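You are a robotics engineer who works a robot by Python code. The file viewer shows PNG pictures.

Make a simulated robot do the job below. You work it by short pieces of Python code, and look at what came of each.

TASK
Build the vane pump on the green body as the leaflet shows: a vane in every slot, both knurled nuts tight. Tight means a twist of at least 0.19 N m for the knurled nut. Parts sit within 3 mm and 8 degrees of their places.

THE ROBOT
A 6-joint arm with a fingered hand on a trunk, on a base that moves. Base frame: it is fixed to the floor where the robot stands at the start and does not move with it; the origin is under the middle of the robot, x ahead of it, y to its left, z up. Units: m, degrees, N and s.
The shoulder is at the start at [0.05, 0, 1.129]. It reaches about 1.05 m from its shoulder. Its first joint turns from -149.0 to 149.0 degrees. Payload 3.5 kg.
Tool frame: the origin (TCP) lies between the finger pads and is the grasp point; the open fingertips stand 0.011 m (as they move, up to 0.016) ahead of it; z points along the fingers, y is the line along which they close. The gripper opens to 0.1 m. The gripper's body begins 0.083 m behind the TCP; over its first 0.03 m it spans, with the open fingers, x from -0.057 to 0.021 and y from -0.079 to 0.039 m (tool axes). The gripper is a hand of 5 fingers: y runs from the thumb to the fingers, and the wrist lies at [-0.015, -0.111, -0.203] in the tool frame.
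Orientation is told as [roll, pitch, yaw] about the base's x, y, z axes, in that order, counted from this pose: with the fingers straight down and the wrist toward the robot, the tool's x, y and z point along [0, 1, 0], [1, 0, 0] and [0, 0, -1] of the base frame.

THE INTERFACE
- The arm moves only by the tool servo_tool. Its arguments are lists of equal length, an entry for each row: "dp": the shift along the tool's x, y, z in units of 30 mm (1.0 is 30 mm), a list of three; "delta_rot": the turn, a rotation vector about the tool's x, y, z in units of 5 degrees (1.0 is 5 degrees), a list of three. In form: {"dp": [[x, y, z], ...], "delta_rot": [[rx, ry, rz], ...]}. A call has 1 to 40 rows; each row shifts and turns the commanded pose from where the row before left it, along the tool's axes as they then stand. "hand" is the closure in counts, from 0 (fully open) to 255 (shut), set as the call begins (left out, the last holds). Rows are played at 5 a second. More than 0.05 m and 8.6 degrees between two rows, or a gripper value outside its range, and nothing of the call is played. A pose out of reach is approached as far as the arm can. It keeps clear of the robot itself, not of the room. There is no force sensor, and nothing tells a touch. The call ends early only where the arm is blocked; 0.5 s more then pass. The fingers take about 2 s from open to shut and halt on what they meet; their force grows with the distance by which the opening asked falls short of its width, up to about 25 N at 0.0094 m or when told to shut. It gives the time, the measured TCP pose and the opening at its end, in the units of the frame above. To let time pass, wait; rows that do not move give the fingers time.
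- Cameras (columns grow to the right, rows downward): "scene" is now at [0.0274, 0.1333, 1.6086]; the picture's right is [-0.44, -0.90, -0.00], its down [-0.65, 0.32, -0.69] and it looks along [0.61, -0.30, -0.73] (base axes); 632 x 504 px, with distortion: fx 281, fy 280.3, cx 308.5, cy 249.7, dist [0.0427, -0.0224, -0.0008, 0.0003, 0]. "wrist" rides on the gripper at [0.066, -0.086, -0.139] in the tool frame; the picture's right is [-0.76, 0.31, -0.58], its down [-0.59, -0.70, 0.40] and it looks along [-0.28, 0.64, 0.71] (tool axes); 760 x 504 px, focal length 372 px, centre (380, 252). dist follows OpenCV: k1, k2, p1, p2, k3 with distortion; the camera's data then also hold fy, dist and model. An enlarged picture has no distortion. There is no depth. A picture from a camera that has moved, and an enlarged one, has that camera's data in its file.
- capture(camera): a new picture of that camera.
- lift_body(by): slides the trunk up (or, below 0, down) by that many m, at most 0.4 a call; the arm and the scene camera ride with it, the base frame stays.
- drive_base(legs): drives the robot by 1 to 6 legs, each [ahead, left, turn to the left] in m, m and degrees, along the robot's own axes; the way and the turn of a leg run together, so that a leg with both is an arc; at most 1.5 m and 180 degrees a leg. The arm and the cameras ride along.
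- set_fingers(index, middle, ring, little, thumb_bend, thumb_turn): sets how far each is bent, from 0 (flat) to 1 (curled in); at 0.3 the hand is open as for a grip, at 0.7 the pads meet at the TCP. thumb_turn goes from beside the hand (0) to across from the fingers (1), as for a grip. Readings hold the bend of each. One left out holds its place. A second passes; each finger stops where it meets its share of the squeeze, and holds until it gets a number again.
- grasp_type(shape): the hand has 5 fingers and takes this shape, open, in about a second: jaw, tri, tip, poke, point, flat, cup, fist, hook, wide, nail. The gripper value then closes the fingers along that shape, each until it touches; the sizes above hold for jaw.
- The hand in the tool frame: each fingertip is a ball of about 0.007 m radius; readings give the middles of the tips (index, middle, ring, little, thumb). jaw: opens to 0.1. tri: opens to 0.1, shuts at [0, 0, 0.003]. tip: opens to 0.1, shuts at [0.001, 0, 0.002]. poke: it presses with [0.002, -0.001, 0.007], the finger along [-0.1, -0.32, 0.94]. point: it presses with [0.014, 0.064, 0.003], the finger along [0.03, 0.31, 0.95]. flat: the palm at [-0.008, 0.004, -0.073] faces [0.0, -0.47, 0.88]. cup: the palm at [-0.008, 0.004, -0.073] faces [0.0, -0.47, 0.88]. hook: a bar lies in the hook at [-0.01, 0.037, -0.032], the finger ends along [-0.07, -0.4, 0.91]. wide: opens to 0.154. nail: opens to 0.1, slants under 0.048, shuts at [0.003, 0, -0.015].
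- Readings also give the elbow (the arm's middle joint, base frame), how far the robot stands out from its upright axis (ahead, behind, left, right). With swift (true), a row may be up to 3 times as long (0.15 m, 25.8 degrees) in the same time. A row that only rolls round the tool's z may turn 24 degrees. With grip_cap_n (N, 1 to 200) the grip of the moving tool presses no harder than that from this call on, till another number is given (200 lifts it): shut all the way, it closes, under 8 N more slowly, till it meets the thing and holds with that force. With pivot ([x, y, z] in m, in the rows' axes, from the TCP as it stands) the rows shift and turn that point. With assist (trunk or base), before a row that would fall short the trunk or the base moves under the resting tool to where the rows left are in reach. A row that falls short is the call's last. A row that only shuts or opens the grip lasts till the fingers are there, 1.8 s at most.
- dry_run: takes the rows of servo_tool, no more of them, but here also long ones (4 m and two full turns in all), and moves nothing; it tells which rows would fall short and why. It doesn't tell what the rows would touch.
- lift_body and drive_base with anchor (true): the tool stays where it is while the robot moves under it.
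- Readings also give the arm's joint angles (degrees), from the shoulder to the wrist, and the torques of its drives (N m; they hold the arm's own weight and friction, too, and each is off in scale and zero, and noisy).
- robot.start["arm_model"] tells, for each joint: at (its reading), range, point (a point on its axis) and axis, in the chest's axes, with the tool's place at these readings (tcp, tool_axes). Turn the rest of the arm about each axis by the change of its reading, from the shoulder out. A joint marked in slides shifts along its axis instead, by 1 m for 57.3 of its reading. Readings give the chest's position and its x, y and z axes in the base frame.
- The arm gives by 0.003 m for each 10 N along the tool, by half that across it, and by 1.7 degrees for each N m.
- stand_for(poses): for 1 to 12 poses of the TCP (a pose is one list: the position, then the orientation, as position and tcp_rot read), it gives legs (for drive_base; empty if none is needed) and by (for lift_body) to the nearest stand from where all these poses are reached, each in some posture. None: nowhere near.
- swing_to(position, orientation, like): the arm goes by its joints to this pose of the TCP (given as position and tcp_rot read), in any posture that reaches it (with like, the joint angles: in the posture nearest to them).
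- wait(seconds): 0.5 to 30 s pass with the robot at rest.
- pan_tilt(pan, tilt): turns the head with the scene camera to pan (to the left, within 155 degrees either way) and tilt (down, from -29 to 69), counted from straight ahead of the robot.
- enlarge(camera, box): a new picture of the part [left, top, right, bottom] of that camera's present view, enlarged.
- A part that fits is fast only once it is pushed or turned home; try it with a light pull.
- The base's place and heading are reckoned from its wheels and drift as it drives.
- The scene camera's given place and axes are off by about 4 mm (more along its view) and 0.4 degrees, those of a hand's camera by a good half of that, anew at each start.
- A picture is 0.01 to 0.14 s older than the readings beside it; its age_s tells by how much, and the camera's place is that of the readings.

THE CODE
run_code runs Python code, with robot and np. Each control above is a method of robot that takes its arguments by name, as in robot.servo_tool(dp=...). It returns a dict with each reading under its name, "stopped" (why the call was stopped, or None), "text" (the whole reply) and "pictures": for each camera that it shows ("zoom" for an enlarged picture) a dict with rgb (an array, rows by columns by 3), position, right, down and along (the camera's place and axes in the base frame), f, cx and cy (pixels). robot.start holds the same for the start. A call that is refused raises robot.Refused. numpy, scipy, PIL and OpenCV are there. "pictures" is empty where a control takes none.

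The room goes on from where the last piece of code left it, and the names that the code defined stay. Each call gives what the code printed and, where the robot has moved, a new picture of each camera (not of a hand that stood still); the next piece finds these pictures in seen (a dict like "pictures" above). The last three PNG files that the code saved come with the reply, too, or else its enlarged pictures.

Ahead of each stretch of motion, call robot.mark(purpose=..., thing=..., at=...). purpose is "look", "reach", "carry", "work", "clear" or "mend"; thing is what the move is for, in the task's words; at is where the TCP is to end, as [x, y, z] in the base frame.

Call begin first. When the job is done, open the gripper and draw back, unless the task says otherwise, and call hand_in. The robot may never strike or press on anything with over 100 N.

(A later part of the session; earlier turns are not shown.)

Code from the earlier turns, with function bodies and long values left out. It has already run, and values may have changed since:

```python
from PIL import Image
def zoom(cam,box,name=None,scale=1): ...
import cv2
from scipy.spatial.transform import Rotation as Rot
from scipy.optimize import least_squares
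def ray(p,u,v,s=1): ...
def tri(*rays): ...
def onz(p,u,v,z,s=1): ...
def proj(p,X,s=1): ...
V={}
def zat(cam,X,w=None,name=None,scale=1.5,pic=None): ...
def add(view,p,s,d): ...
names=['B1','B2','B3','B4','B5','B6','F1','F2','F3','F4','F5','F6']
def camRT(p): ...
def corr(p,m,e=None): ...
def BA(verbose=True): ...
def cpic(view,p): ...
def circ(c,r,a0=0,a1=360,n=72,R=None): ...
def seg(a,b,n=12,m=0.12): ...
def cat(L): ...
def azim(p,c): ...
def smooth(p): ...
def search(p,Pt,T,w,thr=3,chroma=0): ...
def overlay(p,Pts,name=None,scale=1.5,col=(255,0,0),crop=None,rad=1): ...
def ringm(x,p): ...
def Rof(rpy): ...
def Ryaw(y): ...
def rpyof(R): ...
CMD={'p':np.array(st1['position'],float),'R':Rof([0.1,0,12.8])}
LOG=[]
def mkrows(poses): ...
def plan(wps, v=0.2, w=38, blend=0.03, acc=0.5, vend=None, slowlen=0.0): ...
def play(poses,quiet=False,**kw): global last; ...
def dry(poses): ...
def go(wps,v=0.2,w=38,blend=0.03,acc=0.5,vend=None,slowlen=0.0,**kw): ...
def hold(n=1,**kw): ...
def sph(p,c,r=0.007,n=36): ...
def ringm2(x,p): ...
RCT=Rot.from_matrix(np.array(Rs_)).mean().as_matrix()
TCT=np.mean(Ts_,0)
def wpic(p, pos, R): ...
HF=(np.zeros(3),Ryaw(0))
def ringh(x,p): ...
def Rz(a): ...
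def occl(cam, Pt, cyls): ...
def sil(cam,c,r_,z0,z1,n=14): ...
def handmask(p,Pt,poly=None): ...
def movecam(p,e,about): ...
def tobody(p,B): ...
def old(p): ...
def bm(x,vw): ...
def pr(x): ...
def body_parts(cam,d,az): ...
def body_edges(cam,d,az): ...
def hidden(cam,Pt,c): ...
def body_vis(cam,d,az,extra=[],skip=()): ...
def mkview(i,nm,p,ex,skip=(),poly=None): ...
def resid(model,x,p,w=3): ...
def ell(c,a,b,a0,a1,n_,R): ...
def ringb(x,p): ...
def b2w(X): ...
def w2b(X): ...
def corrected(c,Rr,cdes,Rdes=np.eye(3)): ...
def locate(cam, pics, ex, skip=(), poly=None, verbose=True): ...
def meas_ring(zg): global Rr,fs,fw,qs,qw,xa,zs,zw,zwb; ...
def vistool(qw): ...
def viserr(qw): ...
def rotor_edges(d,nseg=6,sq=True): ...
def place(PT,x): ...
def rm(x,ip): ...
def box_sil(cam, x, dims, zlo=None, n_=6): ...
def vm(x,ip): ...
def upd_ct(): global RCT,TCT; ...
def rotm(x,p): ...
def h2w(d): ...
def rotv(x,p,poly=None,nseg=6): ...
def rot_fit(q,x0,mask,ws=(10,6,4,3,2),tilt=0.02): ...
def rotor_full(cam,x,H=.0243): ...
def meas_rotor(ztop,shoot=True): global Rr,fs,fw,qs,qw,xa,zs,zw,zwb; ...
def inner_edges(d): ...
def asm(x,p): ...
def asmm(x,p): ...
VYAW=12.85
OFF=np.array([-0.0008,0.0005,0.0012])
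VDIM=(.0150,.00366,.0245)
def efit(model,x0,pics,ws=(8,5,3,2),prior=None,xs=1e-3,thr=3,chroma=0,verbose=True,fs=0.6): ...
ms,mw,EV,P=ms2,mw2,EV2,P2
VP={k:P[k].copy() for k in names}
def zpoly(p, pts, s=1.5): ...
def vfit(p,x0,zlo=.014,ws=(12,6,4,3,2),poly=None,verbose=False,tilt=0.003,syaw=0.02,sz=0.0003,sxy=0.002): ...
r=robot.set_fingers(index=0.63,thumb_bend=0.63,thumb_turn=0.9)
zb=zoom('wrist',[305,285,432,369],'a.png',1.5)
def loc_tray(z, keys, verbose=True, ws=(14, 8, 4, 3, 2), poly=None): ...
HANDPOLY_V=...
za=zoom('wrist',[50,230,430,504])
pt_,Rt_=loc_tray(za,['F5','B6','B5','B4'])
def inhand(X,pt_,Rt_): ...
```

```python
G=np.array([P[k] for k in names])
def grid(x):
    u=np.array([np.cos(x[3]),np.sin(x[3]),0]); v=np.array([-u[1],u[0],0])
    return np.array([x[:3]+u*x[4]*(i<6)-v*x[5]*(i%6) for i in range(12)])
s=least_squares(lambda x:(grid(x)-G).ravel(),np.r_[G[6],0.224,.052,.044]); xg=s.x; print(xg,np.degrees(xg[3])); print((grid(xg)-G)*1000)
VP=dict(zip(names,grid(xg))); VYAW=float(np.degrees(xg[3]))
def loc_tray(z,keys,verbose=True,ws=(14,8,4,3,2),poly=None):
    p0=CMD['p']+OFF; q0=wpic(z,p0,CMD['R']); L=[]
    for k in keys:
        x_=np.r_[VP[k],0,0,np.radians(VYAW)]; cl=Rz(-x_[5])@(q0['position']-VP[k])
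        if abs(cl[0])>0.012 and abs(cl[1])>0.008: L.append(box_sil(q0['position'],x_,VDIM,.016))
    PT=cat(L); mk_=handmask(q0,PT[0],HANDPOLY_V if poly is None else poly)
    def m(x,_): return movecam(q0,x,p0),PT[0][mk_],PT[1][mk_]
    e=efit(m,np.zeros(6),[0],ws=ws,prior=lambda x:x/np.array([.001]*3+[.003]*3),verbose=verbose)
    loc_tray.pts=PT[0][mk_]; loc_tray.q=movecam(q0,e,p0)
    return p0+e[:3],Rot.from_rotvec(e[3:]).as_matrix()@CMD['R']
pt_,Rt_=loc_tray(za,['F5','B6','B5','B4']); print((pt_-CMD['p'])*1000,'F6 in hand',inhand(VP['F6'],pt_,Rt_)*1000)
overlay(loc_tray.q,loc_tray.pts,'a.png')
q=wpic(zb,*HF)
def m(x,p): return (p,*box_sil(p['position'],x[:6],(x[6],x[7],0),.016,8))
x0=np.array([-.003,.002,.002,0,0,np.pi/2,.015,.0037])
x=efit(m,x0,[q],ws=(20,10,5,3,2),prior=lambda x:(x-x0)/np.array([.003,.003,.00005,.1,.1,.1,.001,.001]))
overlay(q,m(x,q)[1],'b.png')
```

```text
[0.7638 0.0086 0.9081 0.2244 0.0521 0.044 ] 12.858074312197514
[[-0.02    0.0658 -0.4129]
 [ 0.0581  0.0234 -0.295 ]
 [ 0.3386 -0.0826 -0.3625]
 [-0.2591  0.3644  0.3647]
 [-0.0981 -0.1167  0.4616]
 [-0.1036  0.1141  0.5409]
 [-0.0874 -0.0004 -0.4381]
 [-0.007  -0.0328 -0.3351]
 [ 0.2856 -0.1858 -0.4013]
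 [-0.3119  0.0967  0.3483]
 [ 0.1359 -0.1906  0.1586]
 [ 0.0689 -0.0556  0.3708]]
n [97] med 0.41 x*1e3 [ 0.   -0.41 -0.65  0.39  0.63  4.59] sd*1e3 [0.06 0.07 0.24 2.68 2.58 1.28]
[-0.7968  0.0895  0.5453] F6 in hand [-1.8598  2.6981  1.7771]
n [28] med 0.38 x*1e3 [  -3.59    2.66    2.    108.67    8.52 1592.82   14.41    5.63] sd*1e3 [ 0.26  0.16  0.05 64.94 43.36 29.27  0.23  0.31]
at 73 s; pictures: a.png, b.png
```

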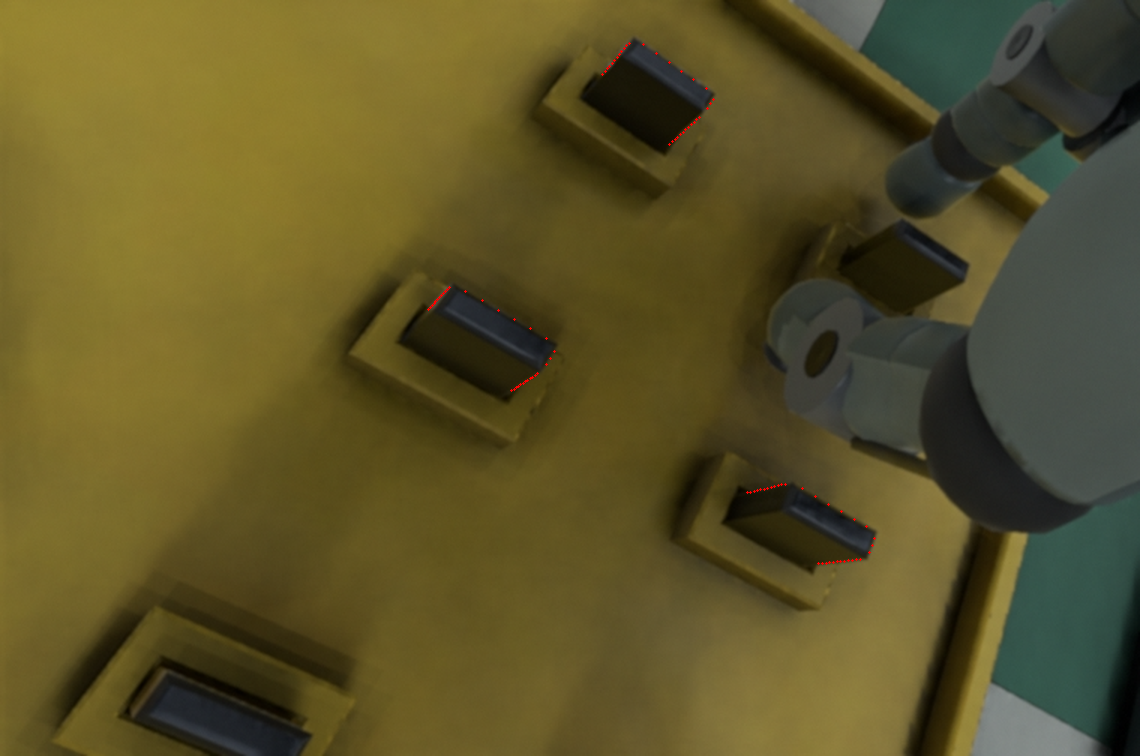

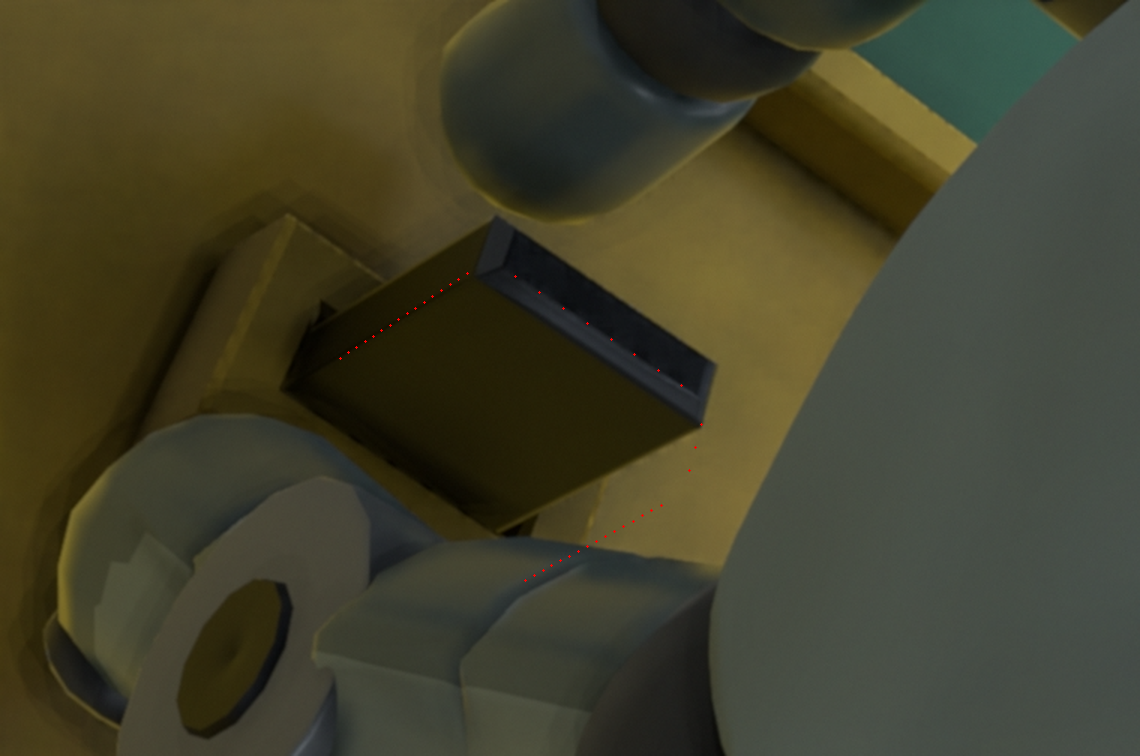

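```python
for z_ in (za,zb): print({a:b for a,b in z_.items() if a!='rgb'})
qa_=wpic(za,*HF); qb_=wpic(zb,*HF)
print(onz(qa_,901,221,0.002,1.5)*1000,onz(qb_,496,217,0.002,1.5)*1000)
print(onz(qa_,968,266,0.002,1.5)*1000,onz(qb_,717,365,0.002,1.5)*1000)
L=loc_tray.q
overlay(L,box_sil(L['position'],np.r_[VP['F6'],0,0,np.radians(VYAW)],VDIM,.016)[0],'a.png')
q12=corr(V['w12']['a'],mw,EV['w12']); overlay(q12,np.concatenate([box_sil(q12['position'],np.r_[VP[k],0,0,np.radians(VYAW)],VDIM,.016)[0] for k in ('F6','F5','B5','B6')]),'b.png')
print(RCT,TCT,mw)
```

```text
{'position': array([ 0.8569, -0.1101,  1.0443]), 'right': array([-0.669 , -0.4685,  0.577 ]), 'down': array([-0.7314,  0.5531, -0.3989]), 'along': array([-0.1322, -0.6889, -0.7127]), 'f': 684.0, 'cx': 637.5, 'cy': 40.5, 'age_s': 0.088}
{'position': array([ 0.8569, -0.1101,  1.0443]), 'right': array([-0.669 , -0.4685,  0.577 ]), 'down': array([-0.7314,  0.5531, -0.3989]), 'along': array([-0.1322, -0.6889, -0.7127]), 'f': 2225.3, 'cx': 448.8, 'cy': -196.8, 'age_s': 0.088}
[ 0.5765 10.5832  2.    ] [ 1.1123 10.648   2.    ]
[ 0.8577 -3.9648  2.    ] [ 1.4338 -4.1261  2.    ]
[[-0.7572 -0.5886 -0.2832]
 [ 0.307  -0.7034  0.6411]
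 [-0.5766  0.3984  0.7133]] [ 0.0664 -0.0861 -0.1383] [-0.0009 -0.0001 -0.0012  0.0008  0.003   0.0054]
at 73 s; pictures: a.png, b.png
```

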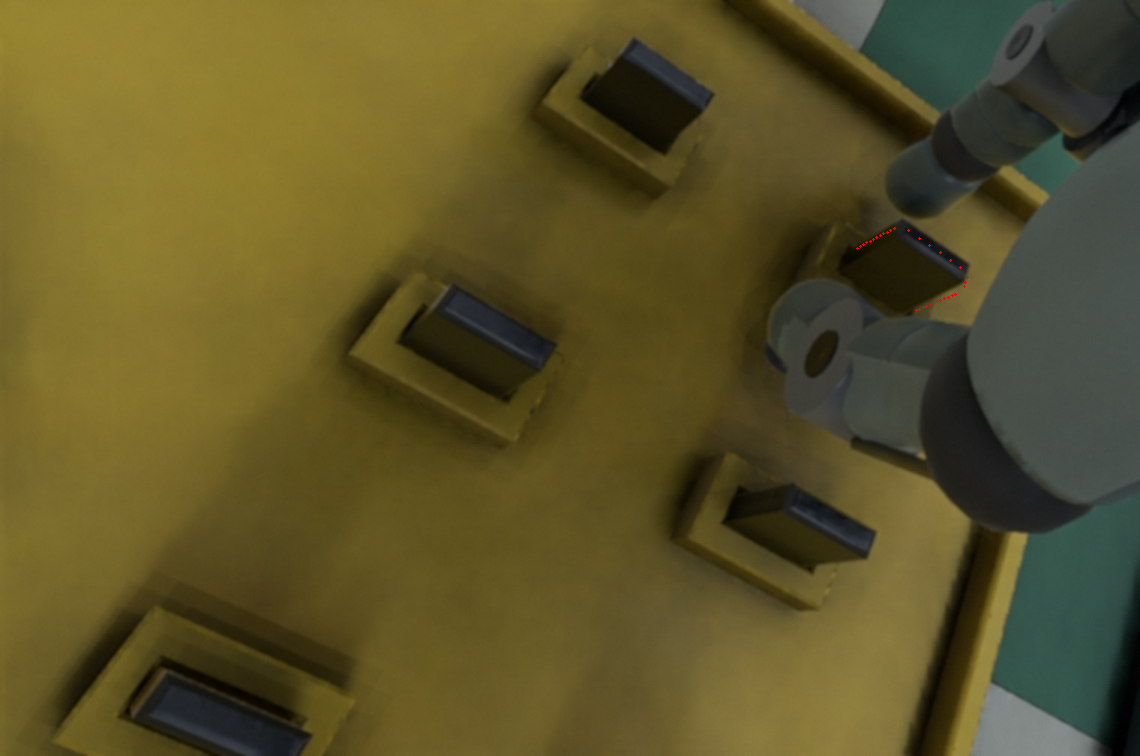

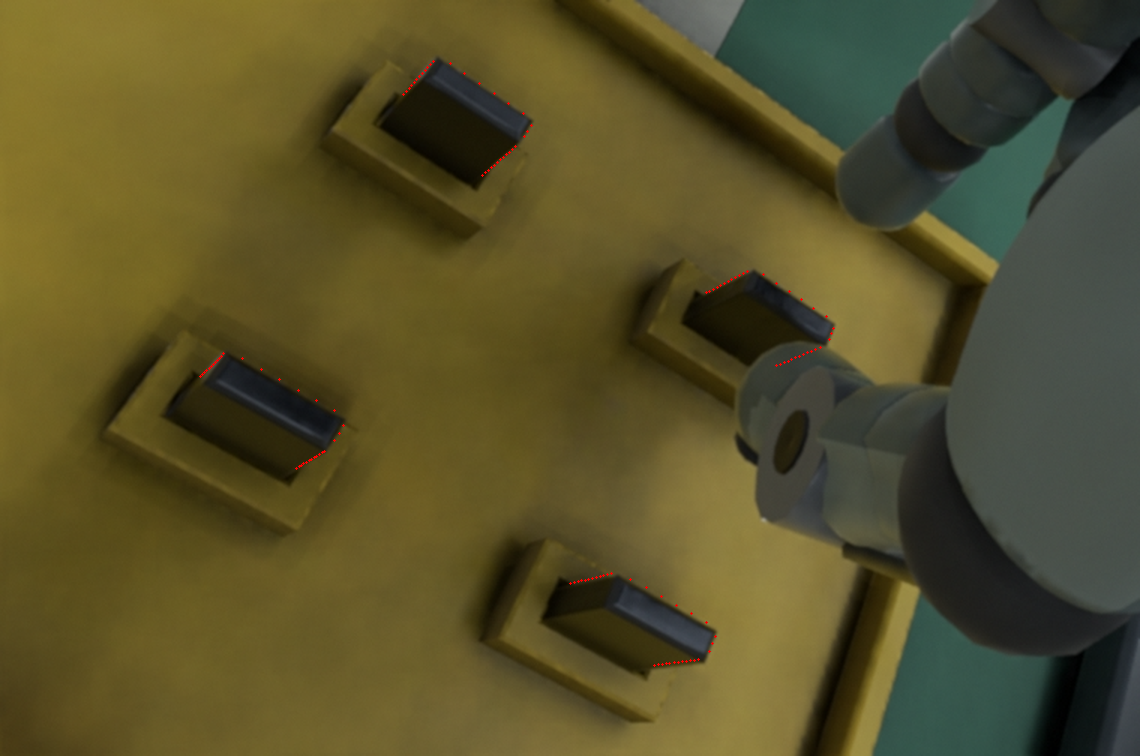

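```python
d=inhand(VP['F6'],pt_,Rt_)-np.array([-0.0005,0.0066,0.0010]); print(d)
robot.mark(purpose='reach',thing='vane',at=list(CMD['p']+h2w(d)))
r=go([(CMD['p']+h2w(d),VYAW-90)],v=0.02,acc=0.08)
r=robot.set_fingers(thumb_turn=0.955); print(r['fingertips'],r['bend'])
r=robot.set_fingers(index=0.70,thumb_bend=0.70); print(r['time_s'],r['grip_width'],r['fingertips'],r['bend'],r['shape'])
zb=zoom('wrist',[295,280,422,364],'a.png',1.5); za=zoom('wrist',[50,230,430,504])
pt_,Rt_=loc_tray(za,['F5','B6','B5','B4']); print((pt_-CMD['p'])*1000,'F6 in hand',inhand(VP['F6'],pt_,Rt_)*1000)
```

```text
[-0.0014 -0.0039  0.0008]
t=74.2 rows=3 pos=[0.8062, -0.2073, 0.9055] rot=[0.1, 0.1, -77.0] err_mm=[-1.1  0.9 -1. ] err_deg=[ 0.12 -0.08  0.14] w=0.0202 stop=None
   q=[36.8, 88.4, 0.0, 10.7, -31.3, -67.4, 59.9] tq=[0.04, 25.37, 0.6, -1.11, -0.59, 0.7, 0.05] chestz=1.1292
[[0.0055, 0.0159, 0.0042], [-0.0097, -0.0188, -0.0452], [-0.0217, -0.0222, -0.049], [-0.0334, -0.0187, -0.0552], [0.0061, -0.0181, 0.003]] [0.62, 1.0, 0.99, 1.0, 0.63, 0.98]
76.4 0.0 [[0.0056, 0.0051, 0.0014], [-0.0097, -0.0188, -0.0452], [-0.0217, -0.0222, -0.049], [-0.0334, -0.0187, -0.0552], [0.0046, -0.0099, 0.0035]] [0.72, 1.0, 0.99, 1.0, 0.69, 0.99] fingers
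n [32] med 0.17 x*1e3 [ 0.62 -0.13 -0.45 -0.35 -0.12  0.02] sd*1e3 [0.32 0.29 0.67 2.92 2.94 2.85]
[-0.1798  0.374   0.748 ] F6 in hand [-0.37    5.9276  0.7968]
at 76 s; pictures: scene, wrist, a.png
```

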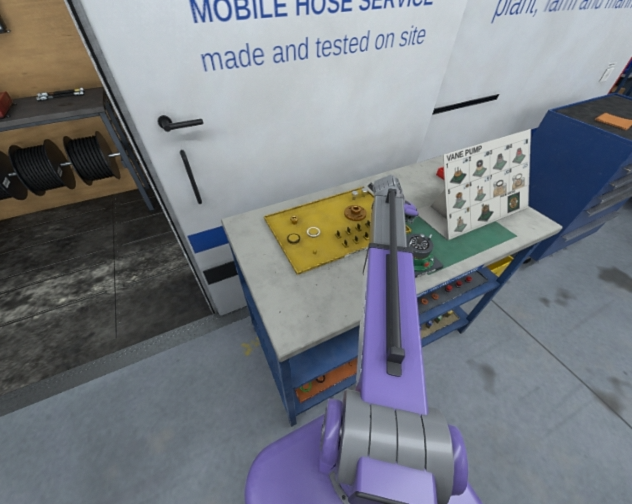

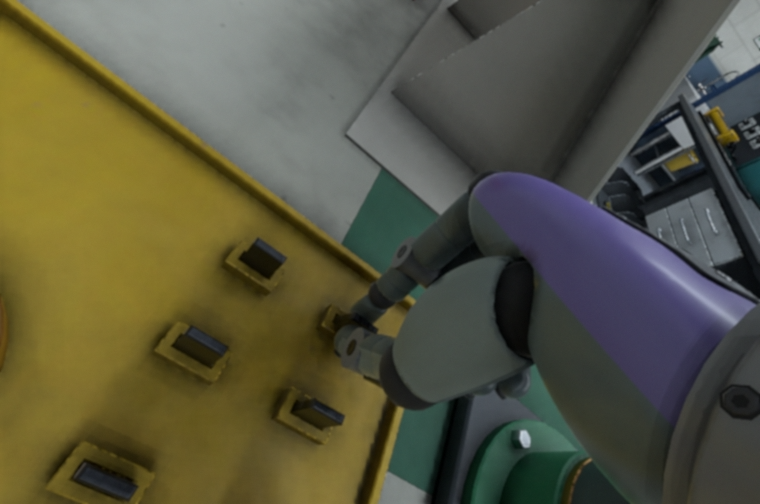

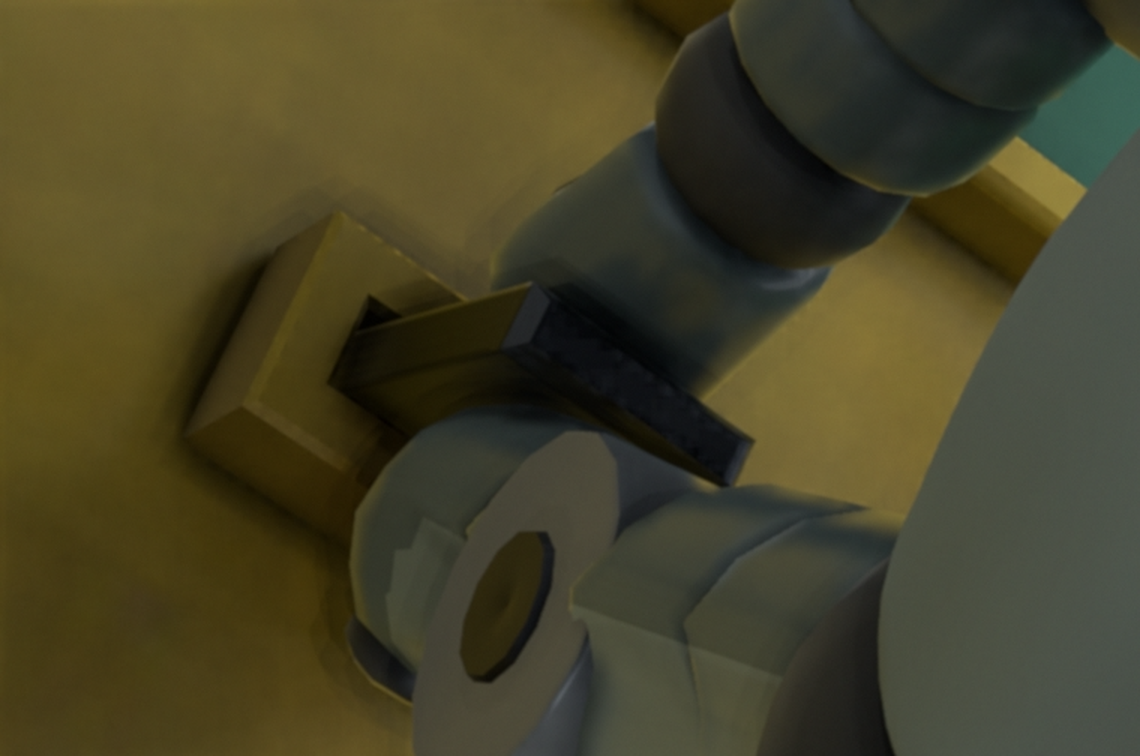

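```python
r=robot.set_fingers(index=0.675,thumb_bend=0.725); print(r['time_s'],r['grip_width'],r['fingertips'],r['bend'],r['shape'])
ZV=[295,280,422,364]
zb=zoom('wrist',ZV,'a.png',1.5)
```

```text
77.8 0.0047 [[0.0065, 0.0076, 0.0021], [-0.0097, -0.0188, -0.0452], [-0.0217, -0.0222, -0.049], [-0.0334, -0.0187, -0.0552], [0.0046, -0.0126, 0.0033]] [0.71, 1.0, 0.99, 1.0, 0.66, 0.99] fingers
at 78 s; pictures: scene, wrist, a.png
```

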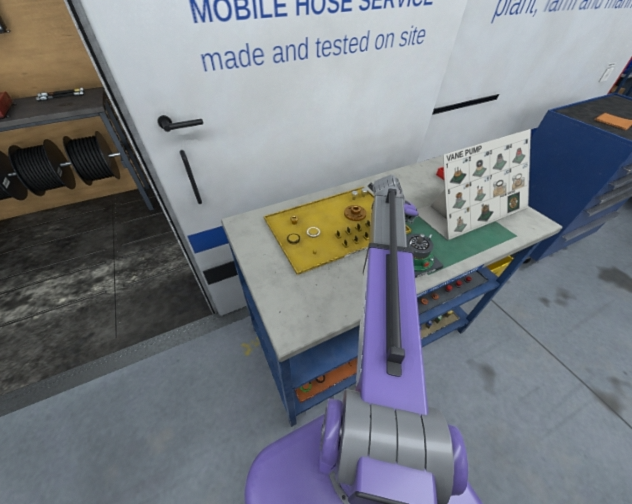

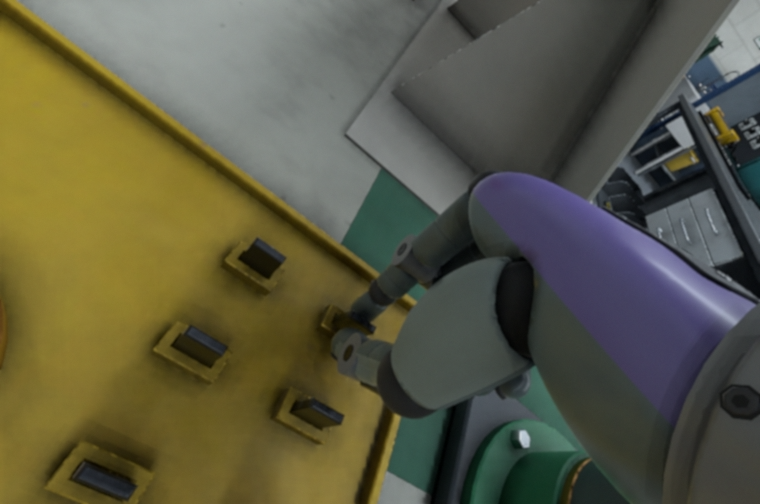

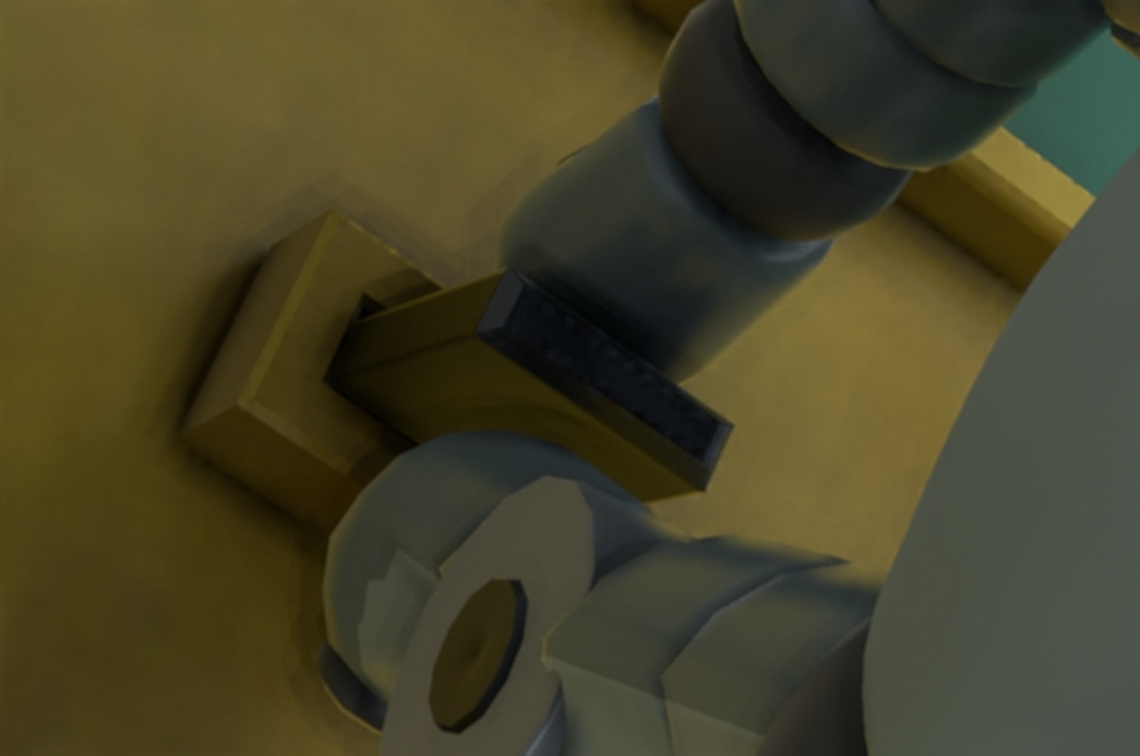

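```python
def onx(p,u,v,xt,s=1.5):
    o,d=ray(p,u,v,s); X=o+d*(xt-o[1])/d[1]; return (X@Ryaw(0))*1000   # tool frame mm
q=wpic(zb,*HF)
for xt in (0.011,0.0135,0.016): print('hub face',xt,onx(q,477,655,xt),onx(q,550,477,xt),onx(q,590,500,xt),onx(q,385,720,xt))
print('thumb ball',onx(q,440,555,0.0046),'index DIP',onx(q,780,125,0.0065),'index ball',onx(q,603,275,0.0065))
zf=zoom('wrist',[300,160,570,430],'a.png',1.5)
# stereo with the ring grip (w4/s4): hub face centre, thumb MCP ball, index PIP hub face
w_=cpic('w4',V['w4']['body']); s_=cpic('s4',V['s4']['body']); w2_=cpic('w4',V['w4']['ring']); wf=cpic('w4',V['w4']['full'])
pt4=np.array(LOG[3][2]); Rt4=Rof(LOG[3][3])
for nm,a,b in [('hub face',ray(w_,697,600,1.5),ray(s_,661,383,1.6))]:
    X,e=tri(a,b); print(nm,(X-pt4)@Rt4*1000,e)
q4=wpic(V['w4']['body'],*HF)
for xt in (0.007,0.009): print('ring-grip hub',onx(q4,697,600,xt),onx(q4,737,515,xt),onx(q4,662,690,xt))
print(onx(wpic(V['w4']['body'],*HF),990,510,0.0))
```

```text
hub face 0.011 [ 11.     -23.5016  -8.7952] [ 11.     -14.0989  -8.8819] [ 11.     -16.8257 -14.0211] [ 11.     -25.2312  -1.803 ]
hub face 0.0135 [ 13.5    -26.313  -14.5396] [ 13.5    -17.3262 -14.6224] [ 13.5    -19.9323 -19.5342] [ 13.5    -27.9661  -7.8567]
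hub face 0.016 [ 16.     -29.1243 -20.2839] [ 16.     -20.5534 -20.3629] [ 16.     -23.039  -25.0474] [ 16.     -30.7009 -13.9103]
thumb ball [ 4.6    -7.9296 15.5363] index DIP [ 6.5    10.1413 -8.9903] index ball [6.5    5.6    5.0494]
hub face [ 10.0197 -58.22   -16.6423] [np.float64(0.03), np.float64(0.03)]
ring-grip hub [  7.     -57.1074 -12.5648] [  7.     -48.6032 -14.3348] [  7.     -65.5115 -12.3629]
ring-grip hub [  9.     -58.0972 -16.7319] [  9.     -49.874  -18.4435] [  9.     -66.2235 -16.5367]
[  0.     -47.707  -47.0545]
at 78 s; pictures: a.png
```

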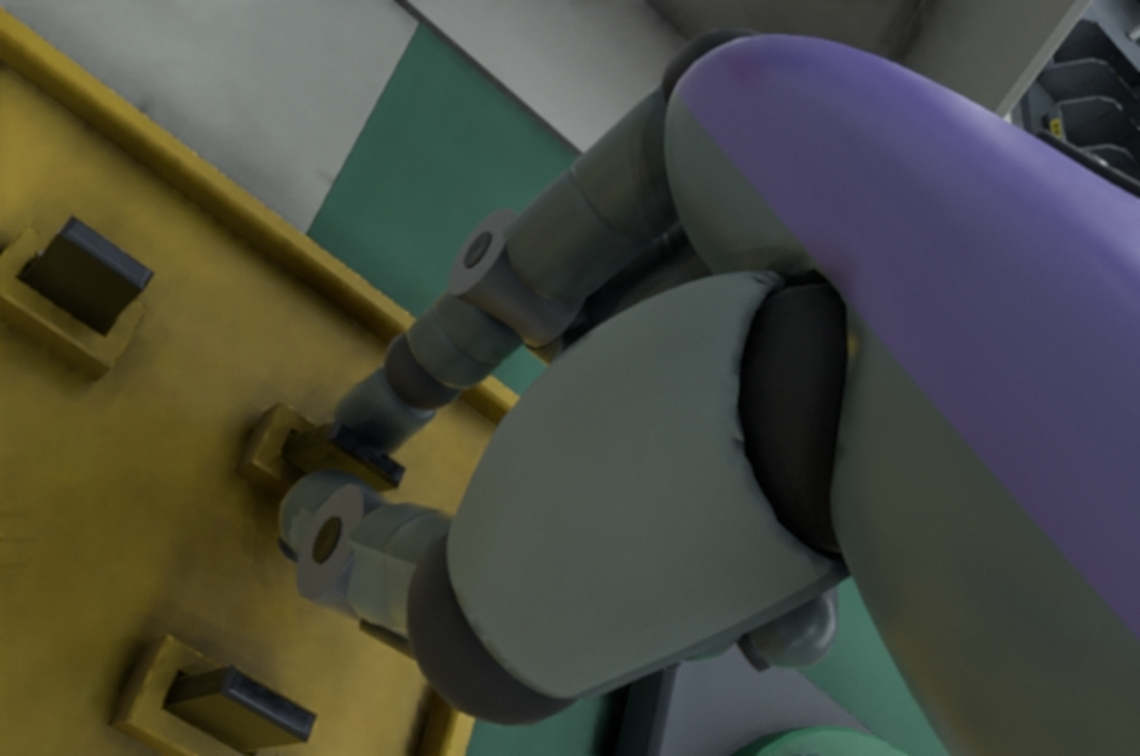

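```python
robot.mark(purpose='mend',thing='pinch on the vane',at=list(CMD['p']))
r=robot.set_fingers(index=0.64,thumb_bend=0.64,middle=0.15,ring=0.15,little=0.15); print(r['time_s'],r['grip_width'],r['fingertips'],r['bend'])
z0=zoom('wrist',ZV,'a.png',1.5)
r=robot.set_fingers(index=0.705,thumb_bend=0.725); print(r['time_s'],r['grip_width'],r['fingertips'],r['bend'])
zb=zoom('wrist',ZV,'b.png',1.5)
```

```text
79.1 0.0157 [[0.0056, 0.0142, 0.0043], [-0.0099, 0.0076, -0.0089], [-0.0259, 0.004, -0.0142], [-0.0363, -0.0008, -0.0271], [0.005, -0.0159, 0.0045]] [0.65, 0.74, 0.76, 0.81, 0.65, 0.98]
80.3 0.0 [[0.0071, 0.0066, 0.002], [-0.0111, 0.0585, 0.0003], [-0.0279, 0.0507, -0.0035], [-0.043, 0.0395, -0.0194], [0.0098, -0.0082, 0.0037]] [0.71, 0.29, 0.36, 0.48, 0.73, 0.97]
at 80 s; pictures: scene, wrist, a.png, b.png
```

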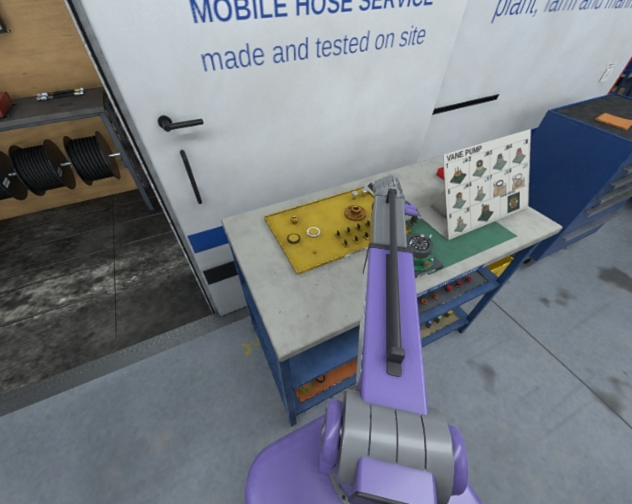

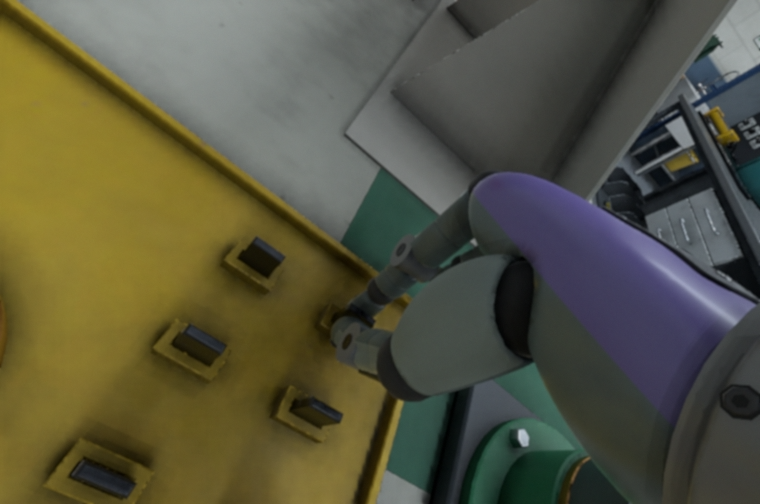

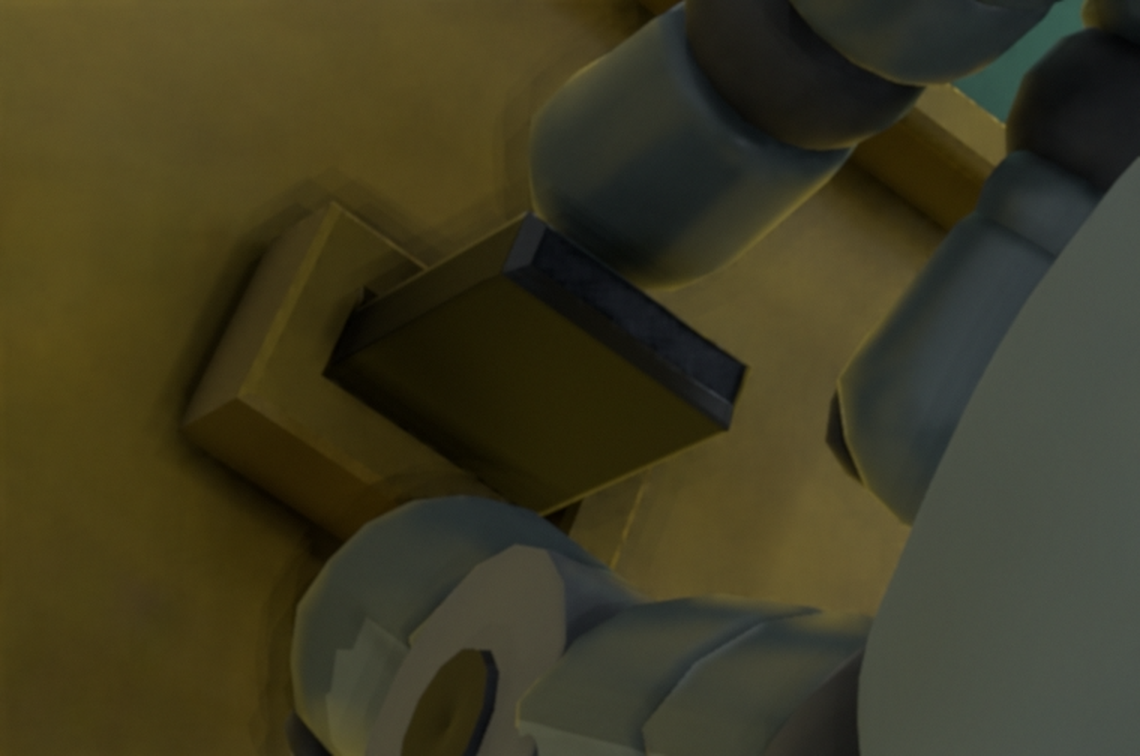

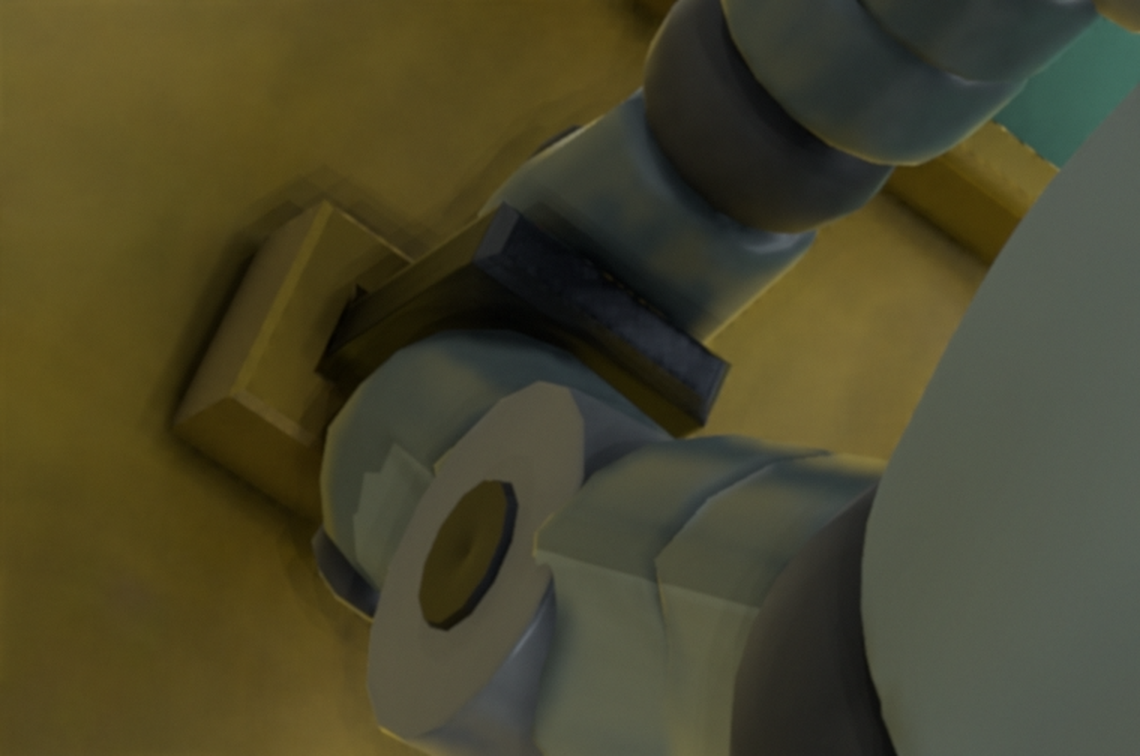

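```python
za=zoom('wrist',[50,230,430,504])
pt_,Rt_=loc_tray(za,['F5','B6','B5','B4'],ws=(10,6,4,3,2)); print((pt_-CMD['p'])*1000,'F6 in hand',inhand(VP['F6'],pt_,Rt_)*1000)
overlay(loc_tray.q,loc_tray.pts,'b.png')
zpick=zb
robot.mark(purpose='carry',thing='vane into a rotor slot',at=list(b2w([-0.015,-0.015,0.04])))
r=go([(CMD['p']+[0,0,0.03],VYAW-90)],v=0.06,acc=0.15); print(r['fingertips'],r['bend'])
zb=zoom('wrist',ZV,'a.png',1.5)
```

```text
n [33] med 0.2 x*1e3 [-0.25 -0.03 -0.09 -0.07 -0.02  0.13] sd*1e3 [0.31 0.29 0.67 2.93 2.94 2.85]
[-1.0526  0.4737  1.1053] F6 in hand [-0.0781  6.7563  0.4395]
t=81.7 rows=5 pos=[0.8062, -0.2075, 0.9364] rot=[0.1, 0.1, -77.0] err_mm=[-1.1  0.7 -0.1] err_deg=[ 0.12 -0.08  0.14] w=0.0 stop=None
   q=[36.8, 90.9, 0.0, 10.6, -30.8, -69.6, 58.4] tq=[0.17, 26.03, 0.64, 0.09, -0.58, 0.54, -0.05] chestz=1.1292
[[0.0062, 0.0046, 0.0016], [-0.0109, 0.0649, -0.0014], [-0.0295, 0.0534, -0.0037], [-0.0422, 0.0442, -0.0219], [0.0108, -0.0088, 0.0036]] [0.71, 0.26, 0.35, 0.44, 0.75, 0.95]
at 82 s; pictures: scene, wrist, b.png, a.png
```

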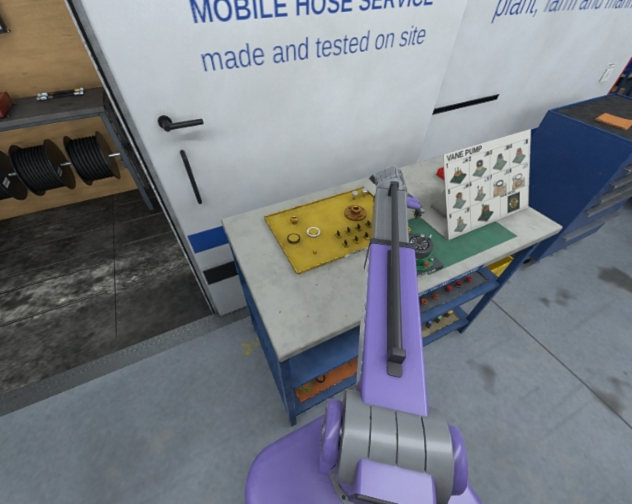

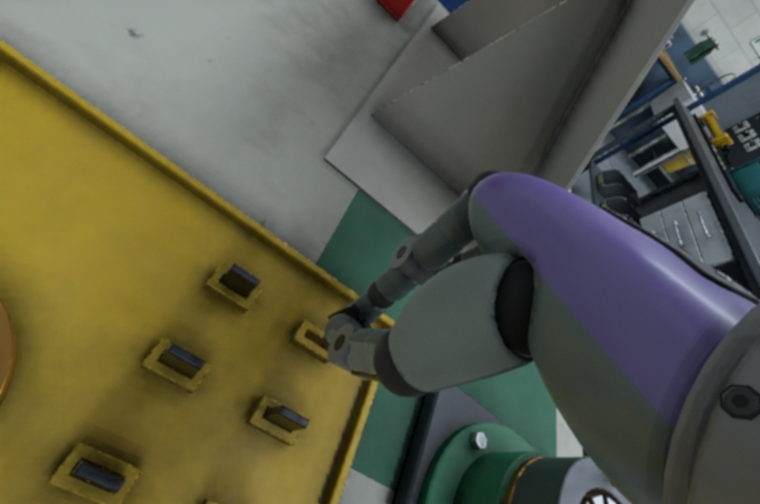

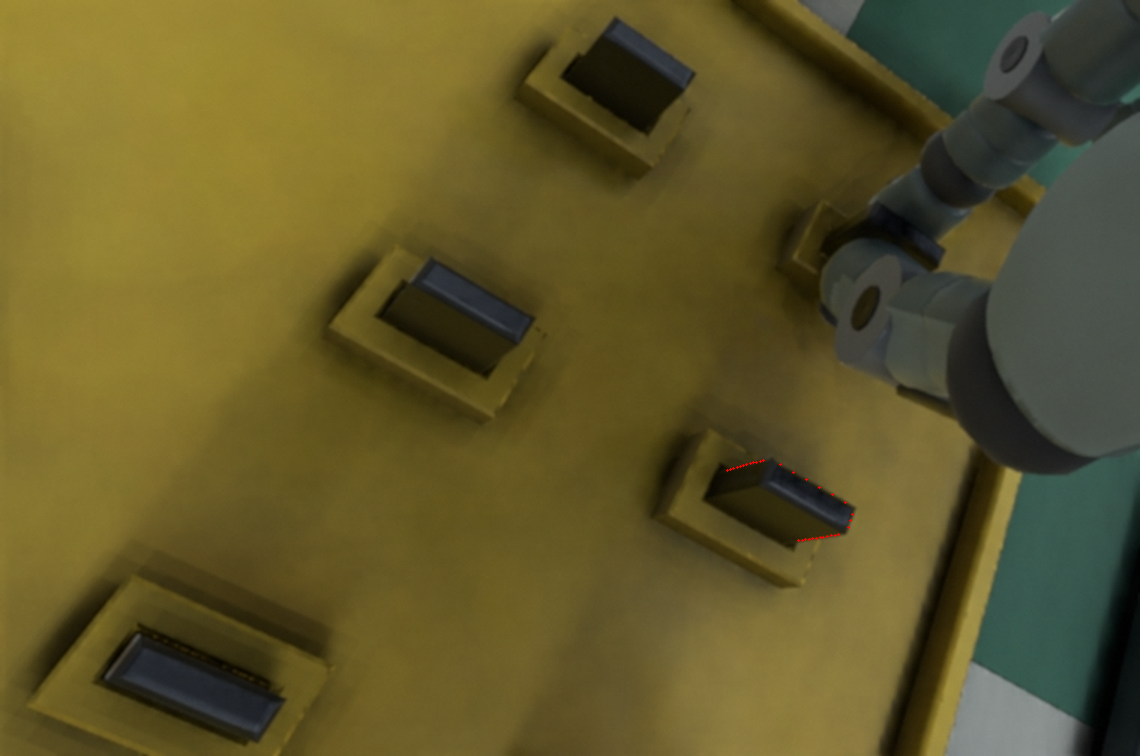

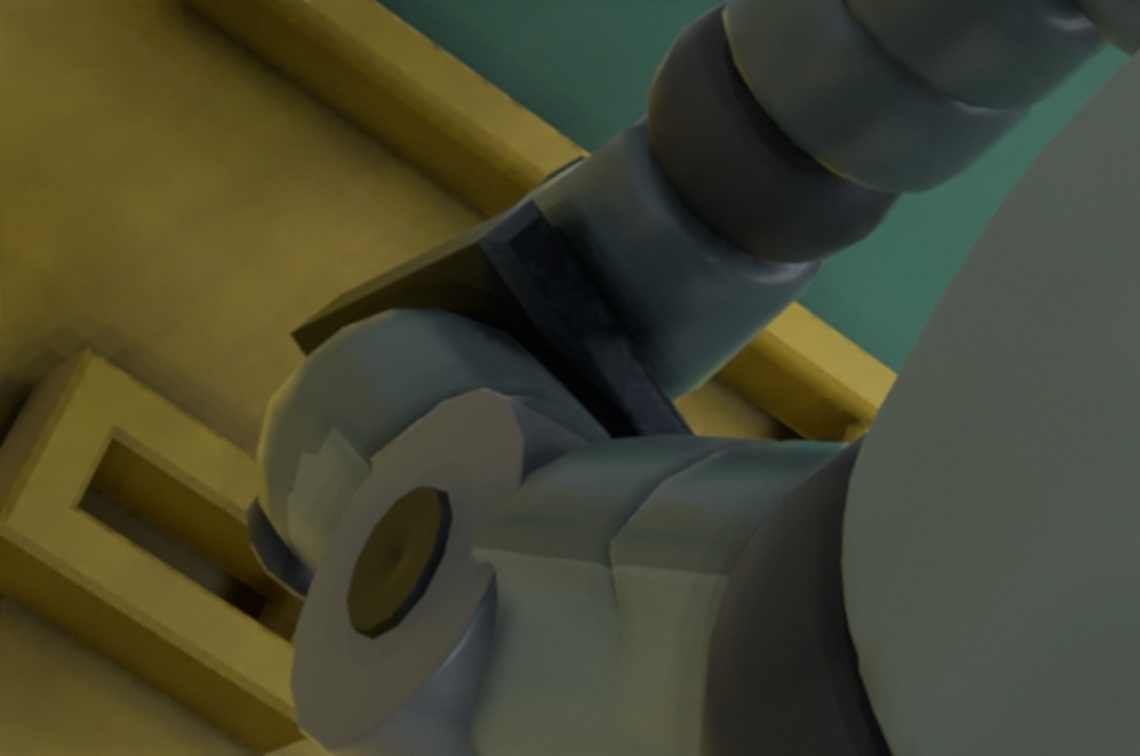

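```python
za_pick=za; za=zoom('wrist',[30,230,430,504])
from scipy.spatial import ConvexHull
def hull_edges(cam,verts,n_=8,minlen=0.002,dens=0.0015):
    d=verts-cam; a=d.mean(0); a/=np.linalg.norm(a); u=np.cross(a,[0,0,1.]); u/=np.linalg.norm(u); v=np.cross(a,u)
    uv=np.stack([d@u,d@v],1)/(d@a)[:,None]; h=ConvexHull(uv).vertices
    return [(h[i],h[(i+1)%len(h)]) for i in range(len(h)) if np.linalg.norm(verts[h[i]]-verts[h[(i+1)%len(h)]])>minlen]
def boxv(w,t_,h): return np.array([[sx*w/2,sy*t_/2,z] for z in(0,-h) for sx,sy in((1,1),(-1,1),(-1,-1),(1,-1))])
def sample_edges(verts,E,dens=0.0015):
    return cat([seg(verts[a],verts[b],max(3,int(np.linalg.norm(verts[a]-verts[b])/dens)),0.15) for a,b in E])
q0=wpic(za,CMD['p']+OFF,CMD['R']); qq=wpic(zb,CMD['p']+OFF,CMD['R'])
for nm,uv in dict(outer_far=(88,350),outer_near=(5,525),slot_far=(115,430),slot_near=(78,508)).items():
    X=onz(qq,*uv,VP['F6'][2]-0.018,1.5); print(nm,Rz(-np.radians(VYAW))@(X-VP['F6'])*1000)
Image.fromarray(np.clip(za['rgb']*1.3,0,255).astype(np.uint8)).resize((1140,756),Image.LANCZOS).save('a.png')
```

```text
outer_far [ 12.048   -7.2051 -18.    ]
outer_near [ 11.5566   5.2061 -18.    ]
slot_far [  8.1677  -3.7142 -18.    ]
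slot_near [  8.012   1.846 -18.   ]
at 82 s; pictures: a.png
```

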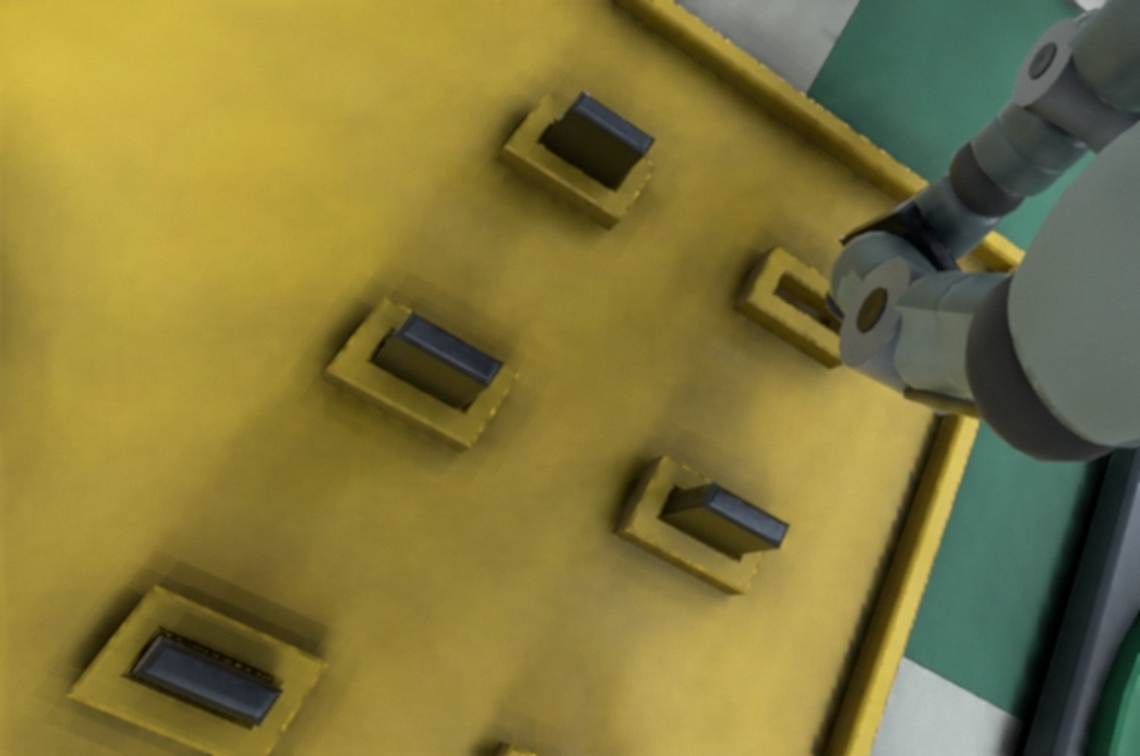

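```python
HD=np.array([.0236,.0125,.0165,.0055,-.0178,.015,.00366])  # holder W,T, slot w,t, top z, vane w,t
def tray_struct(q,poly,full):
    # which edges to use in this view
    S_=[]; Rv=Rz(np.radians(VYAW)); cam=q['position']
    for k in names:
        u,v=proj(q,VP[k])
        if not(-30<u<790 and -30<v<534) or (VP[k]-cam)@q['along']<0.03: continue
        if k in full:
            vs=boxv(HD[5],HD[6],.016)@Rv.T+VP[k]
            S_+=[(k,'v',a,b) for a,b in hull_edges(cam,vs) if not(a>3 and b>3)]
        S_+=[(k,'h',i,(i+1)%4) for i in range(4)]
        if k not in full and k!=CUR: S_+=[(k,'s',i,(i+1)%4) for i in range(4)]
    return S_
def tray_pts(S_,hd):
    Rv=Rz(np.radians(VYAW)); vs={'v':boxv(hd[5],hd[6],.016)@Rv.T,'h':(boxv(hd[0],hd[1],0)+[0,0,hd[4]])@Rv.T,'s':(boxv(hd[2],hd[3],0)+[0,0,hd[4]])@Rv.T}
    N={'v':6,'h':6,'s':4}
    return cat([seg(vs[t_][a]+VP[k],vs[t_][b]+VP[k],N[t_],0.15) for k,t_,a,b in S_])
def tray_view(q,poly,full):
    S_=tray_struct(q,poly,full); Pt,T=tray_pts(S_,HD); mk_=handmask(q,Pt,poly); uv=proj(q,Pt)
    typ=np.concatenate([[t_]*{'v':6,'h':6,'s':4}[t_] for k,t_,a,b in S_]); Rv=Rz(np.radians(VYAW))
    for k in set(s[0] for s in S_)&(set(full)|{CUR}):
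        vs=boxv(HD[5]+.003,HD[6]+.003,.0185)@Rv.T+VP[k]+[0,0,.001]; hl=cv2.convexHull(proj(q,vs).astype(np.float32))
        mk_&=~((typ!='v')&np.array([cv2.pointPolygonTest(hl,(float(a),float(b)),False)>=0 for a,b in uv]))
    return S_,mk_
CUR='F6'; full=[k for k in names if k!='F6']
ppick=CMD['p']-[0,0,0.03]
tv=[]
for i,(z_,p_) in enumerate([(za_pick,ppick),(za,CMD['p'])]):
    q0=wpic(z_,p_+OFF,CMD['R']); tv.append((i,q0,p_+OFF,*tray_view(q0,HANDPOLY_V,full)))
for i,(q0,fl) in enumerate([(corr(V['w12']['a'],mw,EV['w12']),names),(cpic('w4',V['w4']['vanes']),names),(cpic('s1',V['s1']['vanes']),names)]):
    tv.append((2+i,q0,VP['F5'],*tray_view(q0,HANDPOLY_V if i<2 else np.array([(0,0),(1,0),(0,1)],np.float32),fl)))
def tm(x,v):
    i,q0,ab,S_,mk_=v; Pt,T=tray_pts(S_,x[:7]); return movecam(q0,x[7+6*i:13+6*i],ab),Pt[mk_],T[mk_]
xt=efit(tm,np.r_[HD,np.zeros(30)],tv,ws=(6,4,3,2),thr=2,prior=lambda x:np.r_[(x[7:].reshape(-1,6)/np.array([.001]*3+[.003]*3)).ravel(),(x[:7]-HD)/0.001],verbose=False)
print(efit.n,efit.med,xt[:7]*1000,efit.sd[:7]*1000); print(xt[7:].reshape(-1,6)*1000); print(efit.sd[7:19]*1000)
for i,f in((0,'a.png'),(1,'b.png')): q,Pt,_=tm(xt,tv[i]); overlay(q,Pt,f)
pt_=tv[0][2]+xt[7:10]; Rt_=Rot.from_rotvec(xt[10:13]).as_matrix()@CMD['R']; print('F6 in hand',inhand(VP['F6'],pt_,Rt_)*1000)
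```

```text
[171, 175, 115, 465, 473] 0.17203649601176169 [ 24.1479  13.0825  16.5      5.5    -17.2124  14.9094   3.7663] [0.0431 0.0425 1.     1.     0.0582 0.0445 0.0406]
[[-0.362  -0.2371 -0.7751 -1.5201  2.2537  2.9281]
 [-0.5288 -0.3915 -1.1365 -2.3135  0.3044  3.4162]
 [-0.1357 -0.5652 -0.4961 -0.0459  1.6038  0.4979]
 [-0.1635 -0.0801  0.2382 -2.0945 -1.0794  0.7703]
 [-0.542   0.3847  0.7825 -2.8616 -2.7946  1.0901]]
[0.0434 0.0422 0.1558 2.0142 1.8637 0.6029 0.0868 0.091  0.1791 2.1369 2.0248 0.6551]
F6 in hand [-0.2388  6.9077  1.1377]
at 82 s; pictures: a.png, b.png
```

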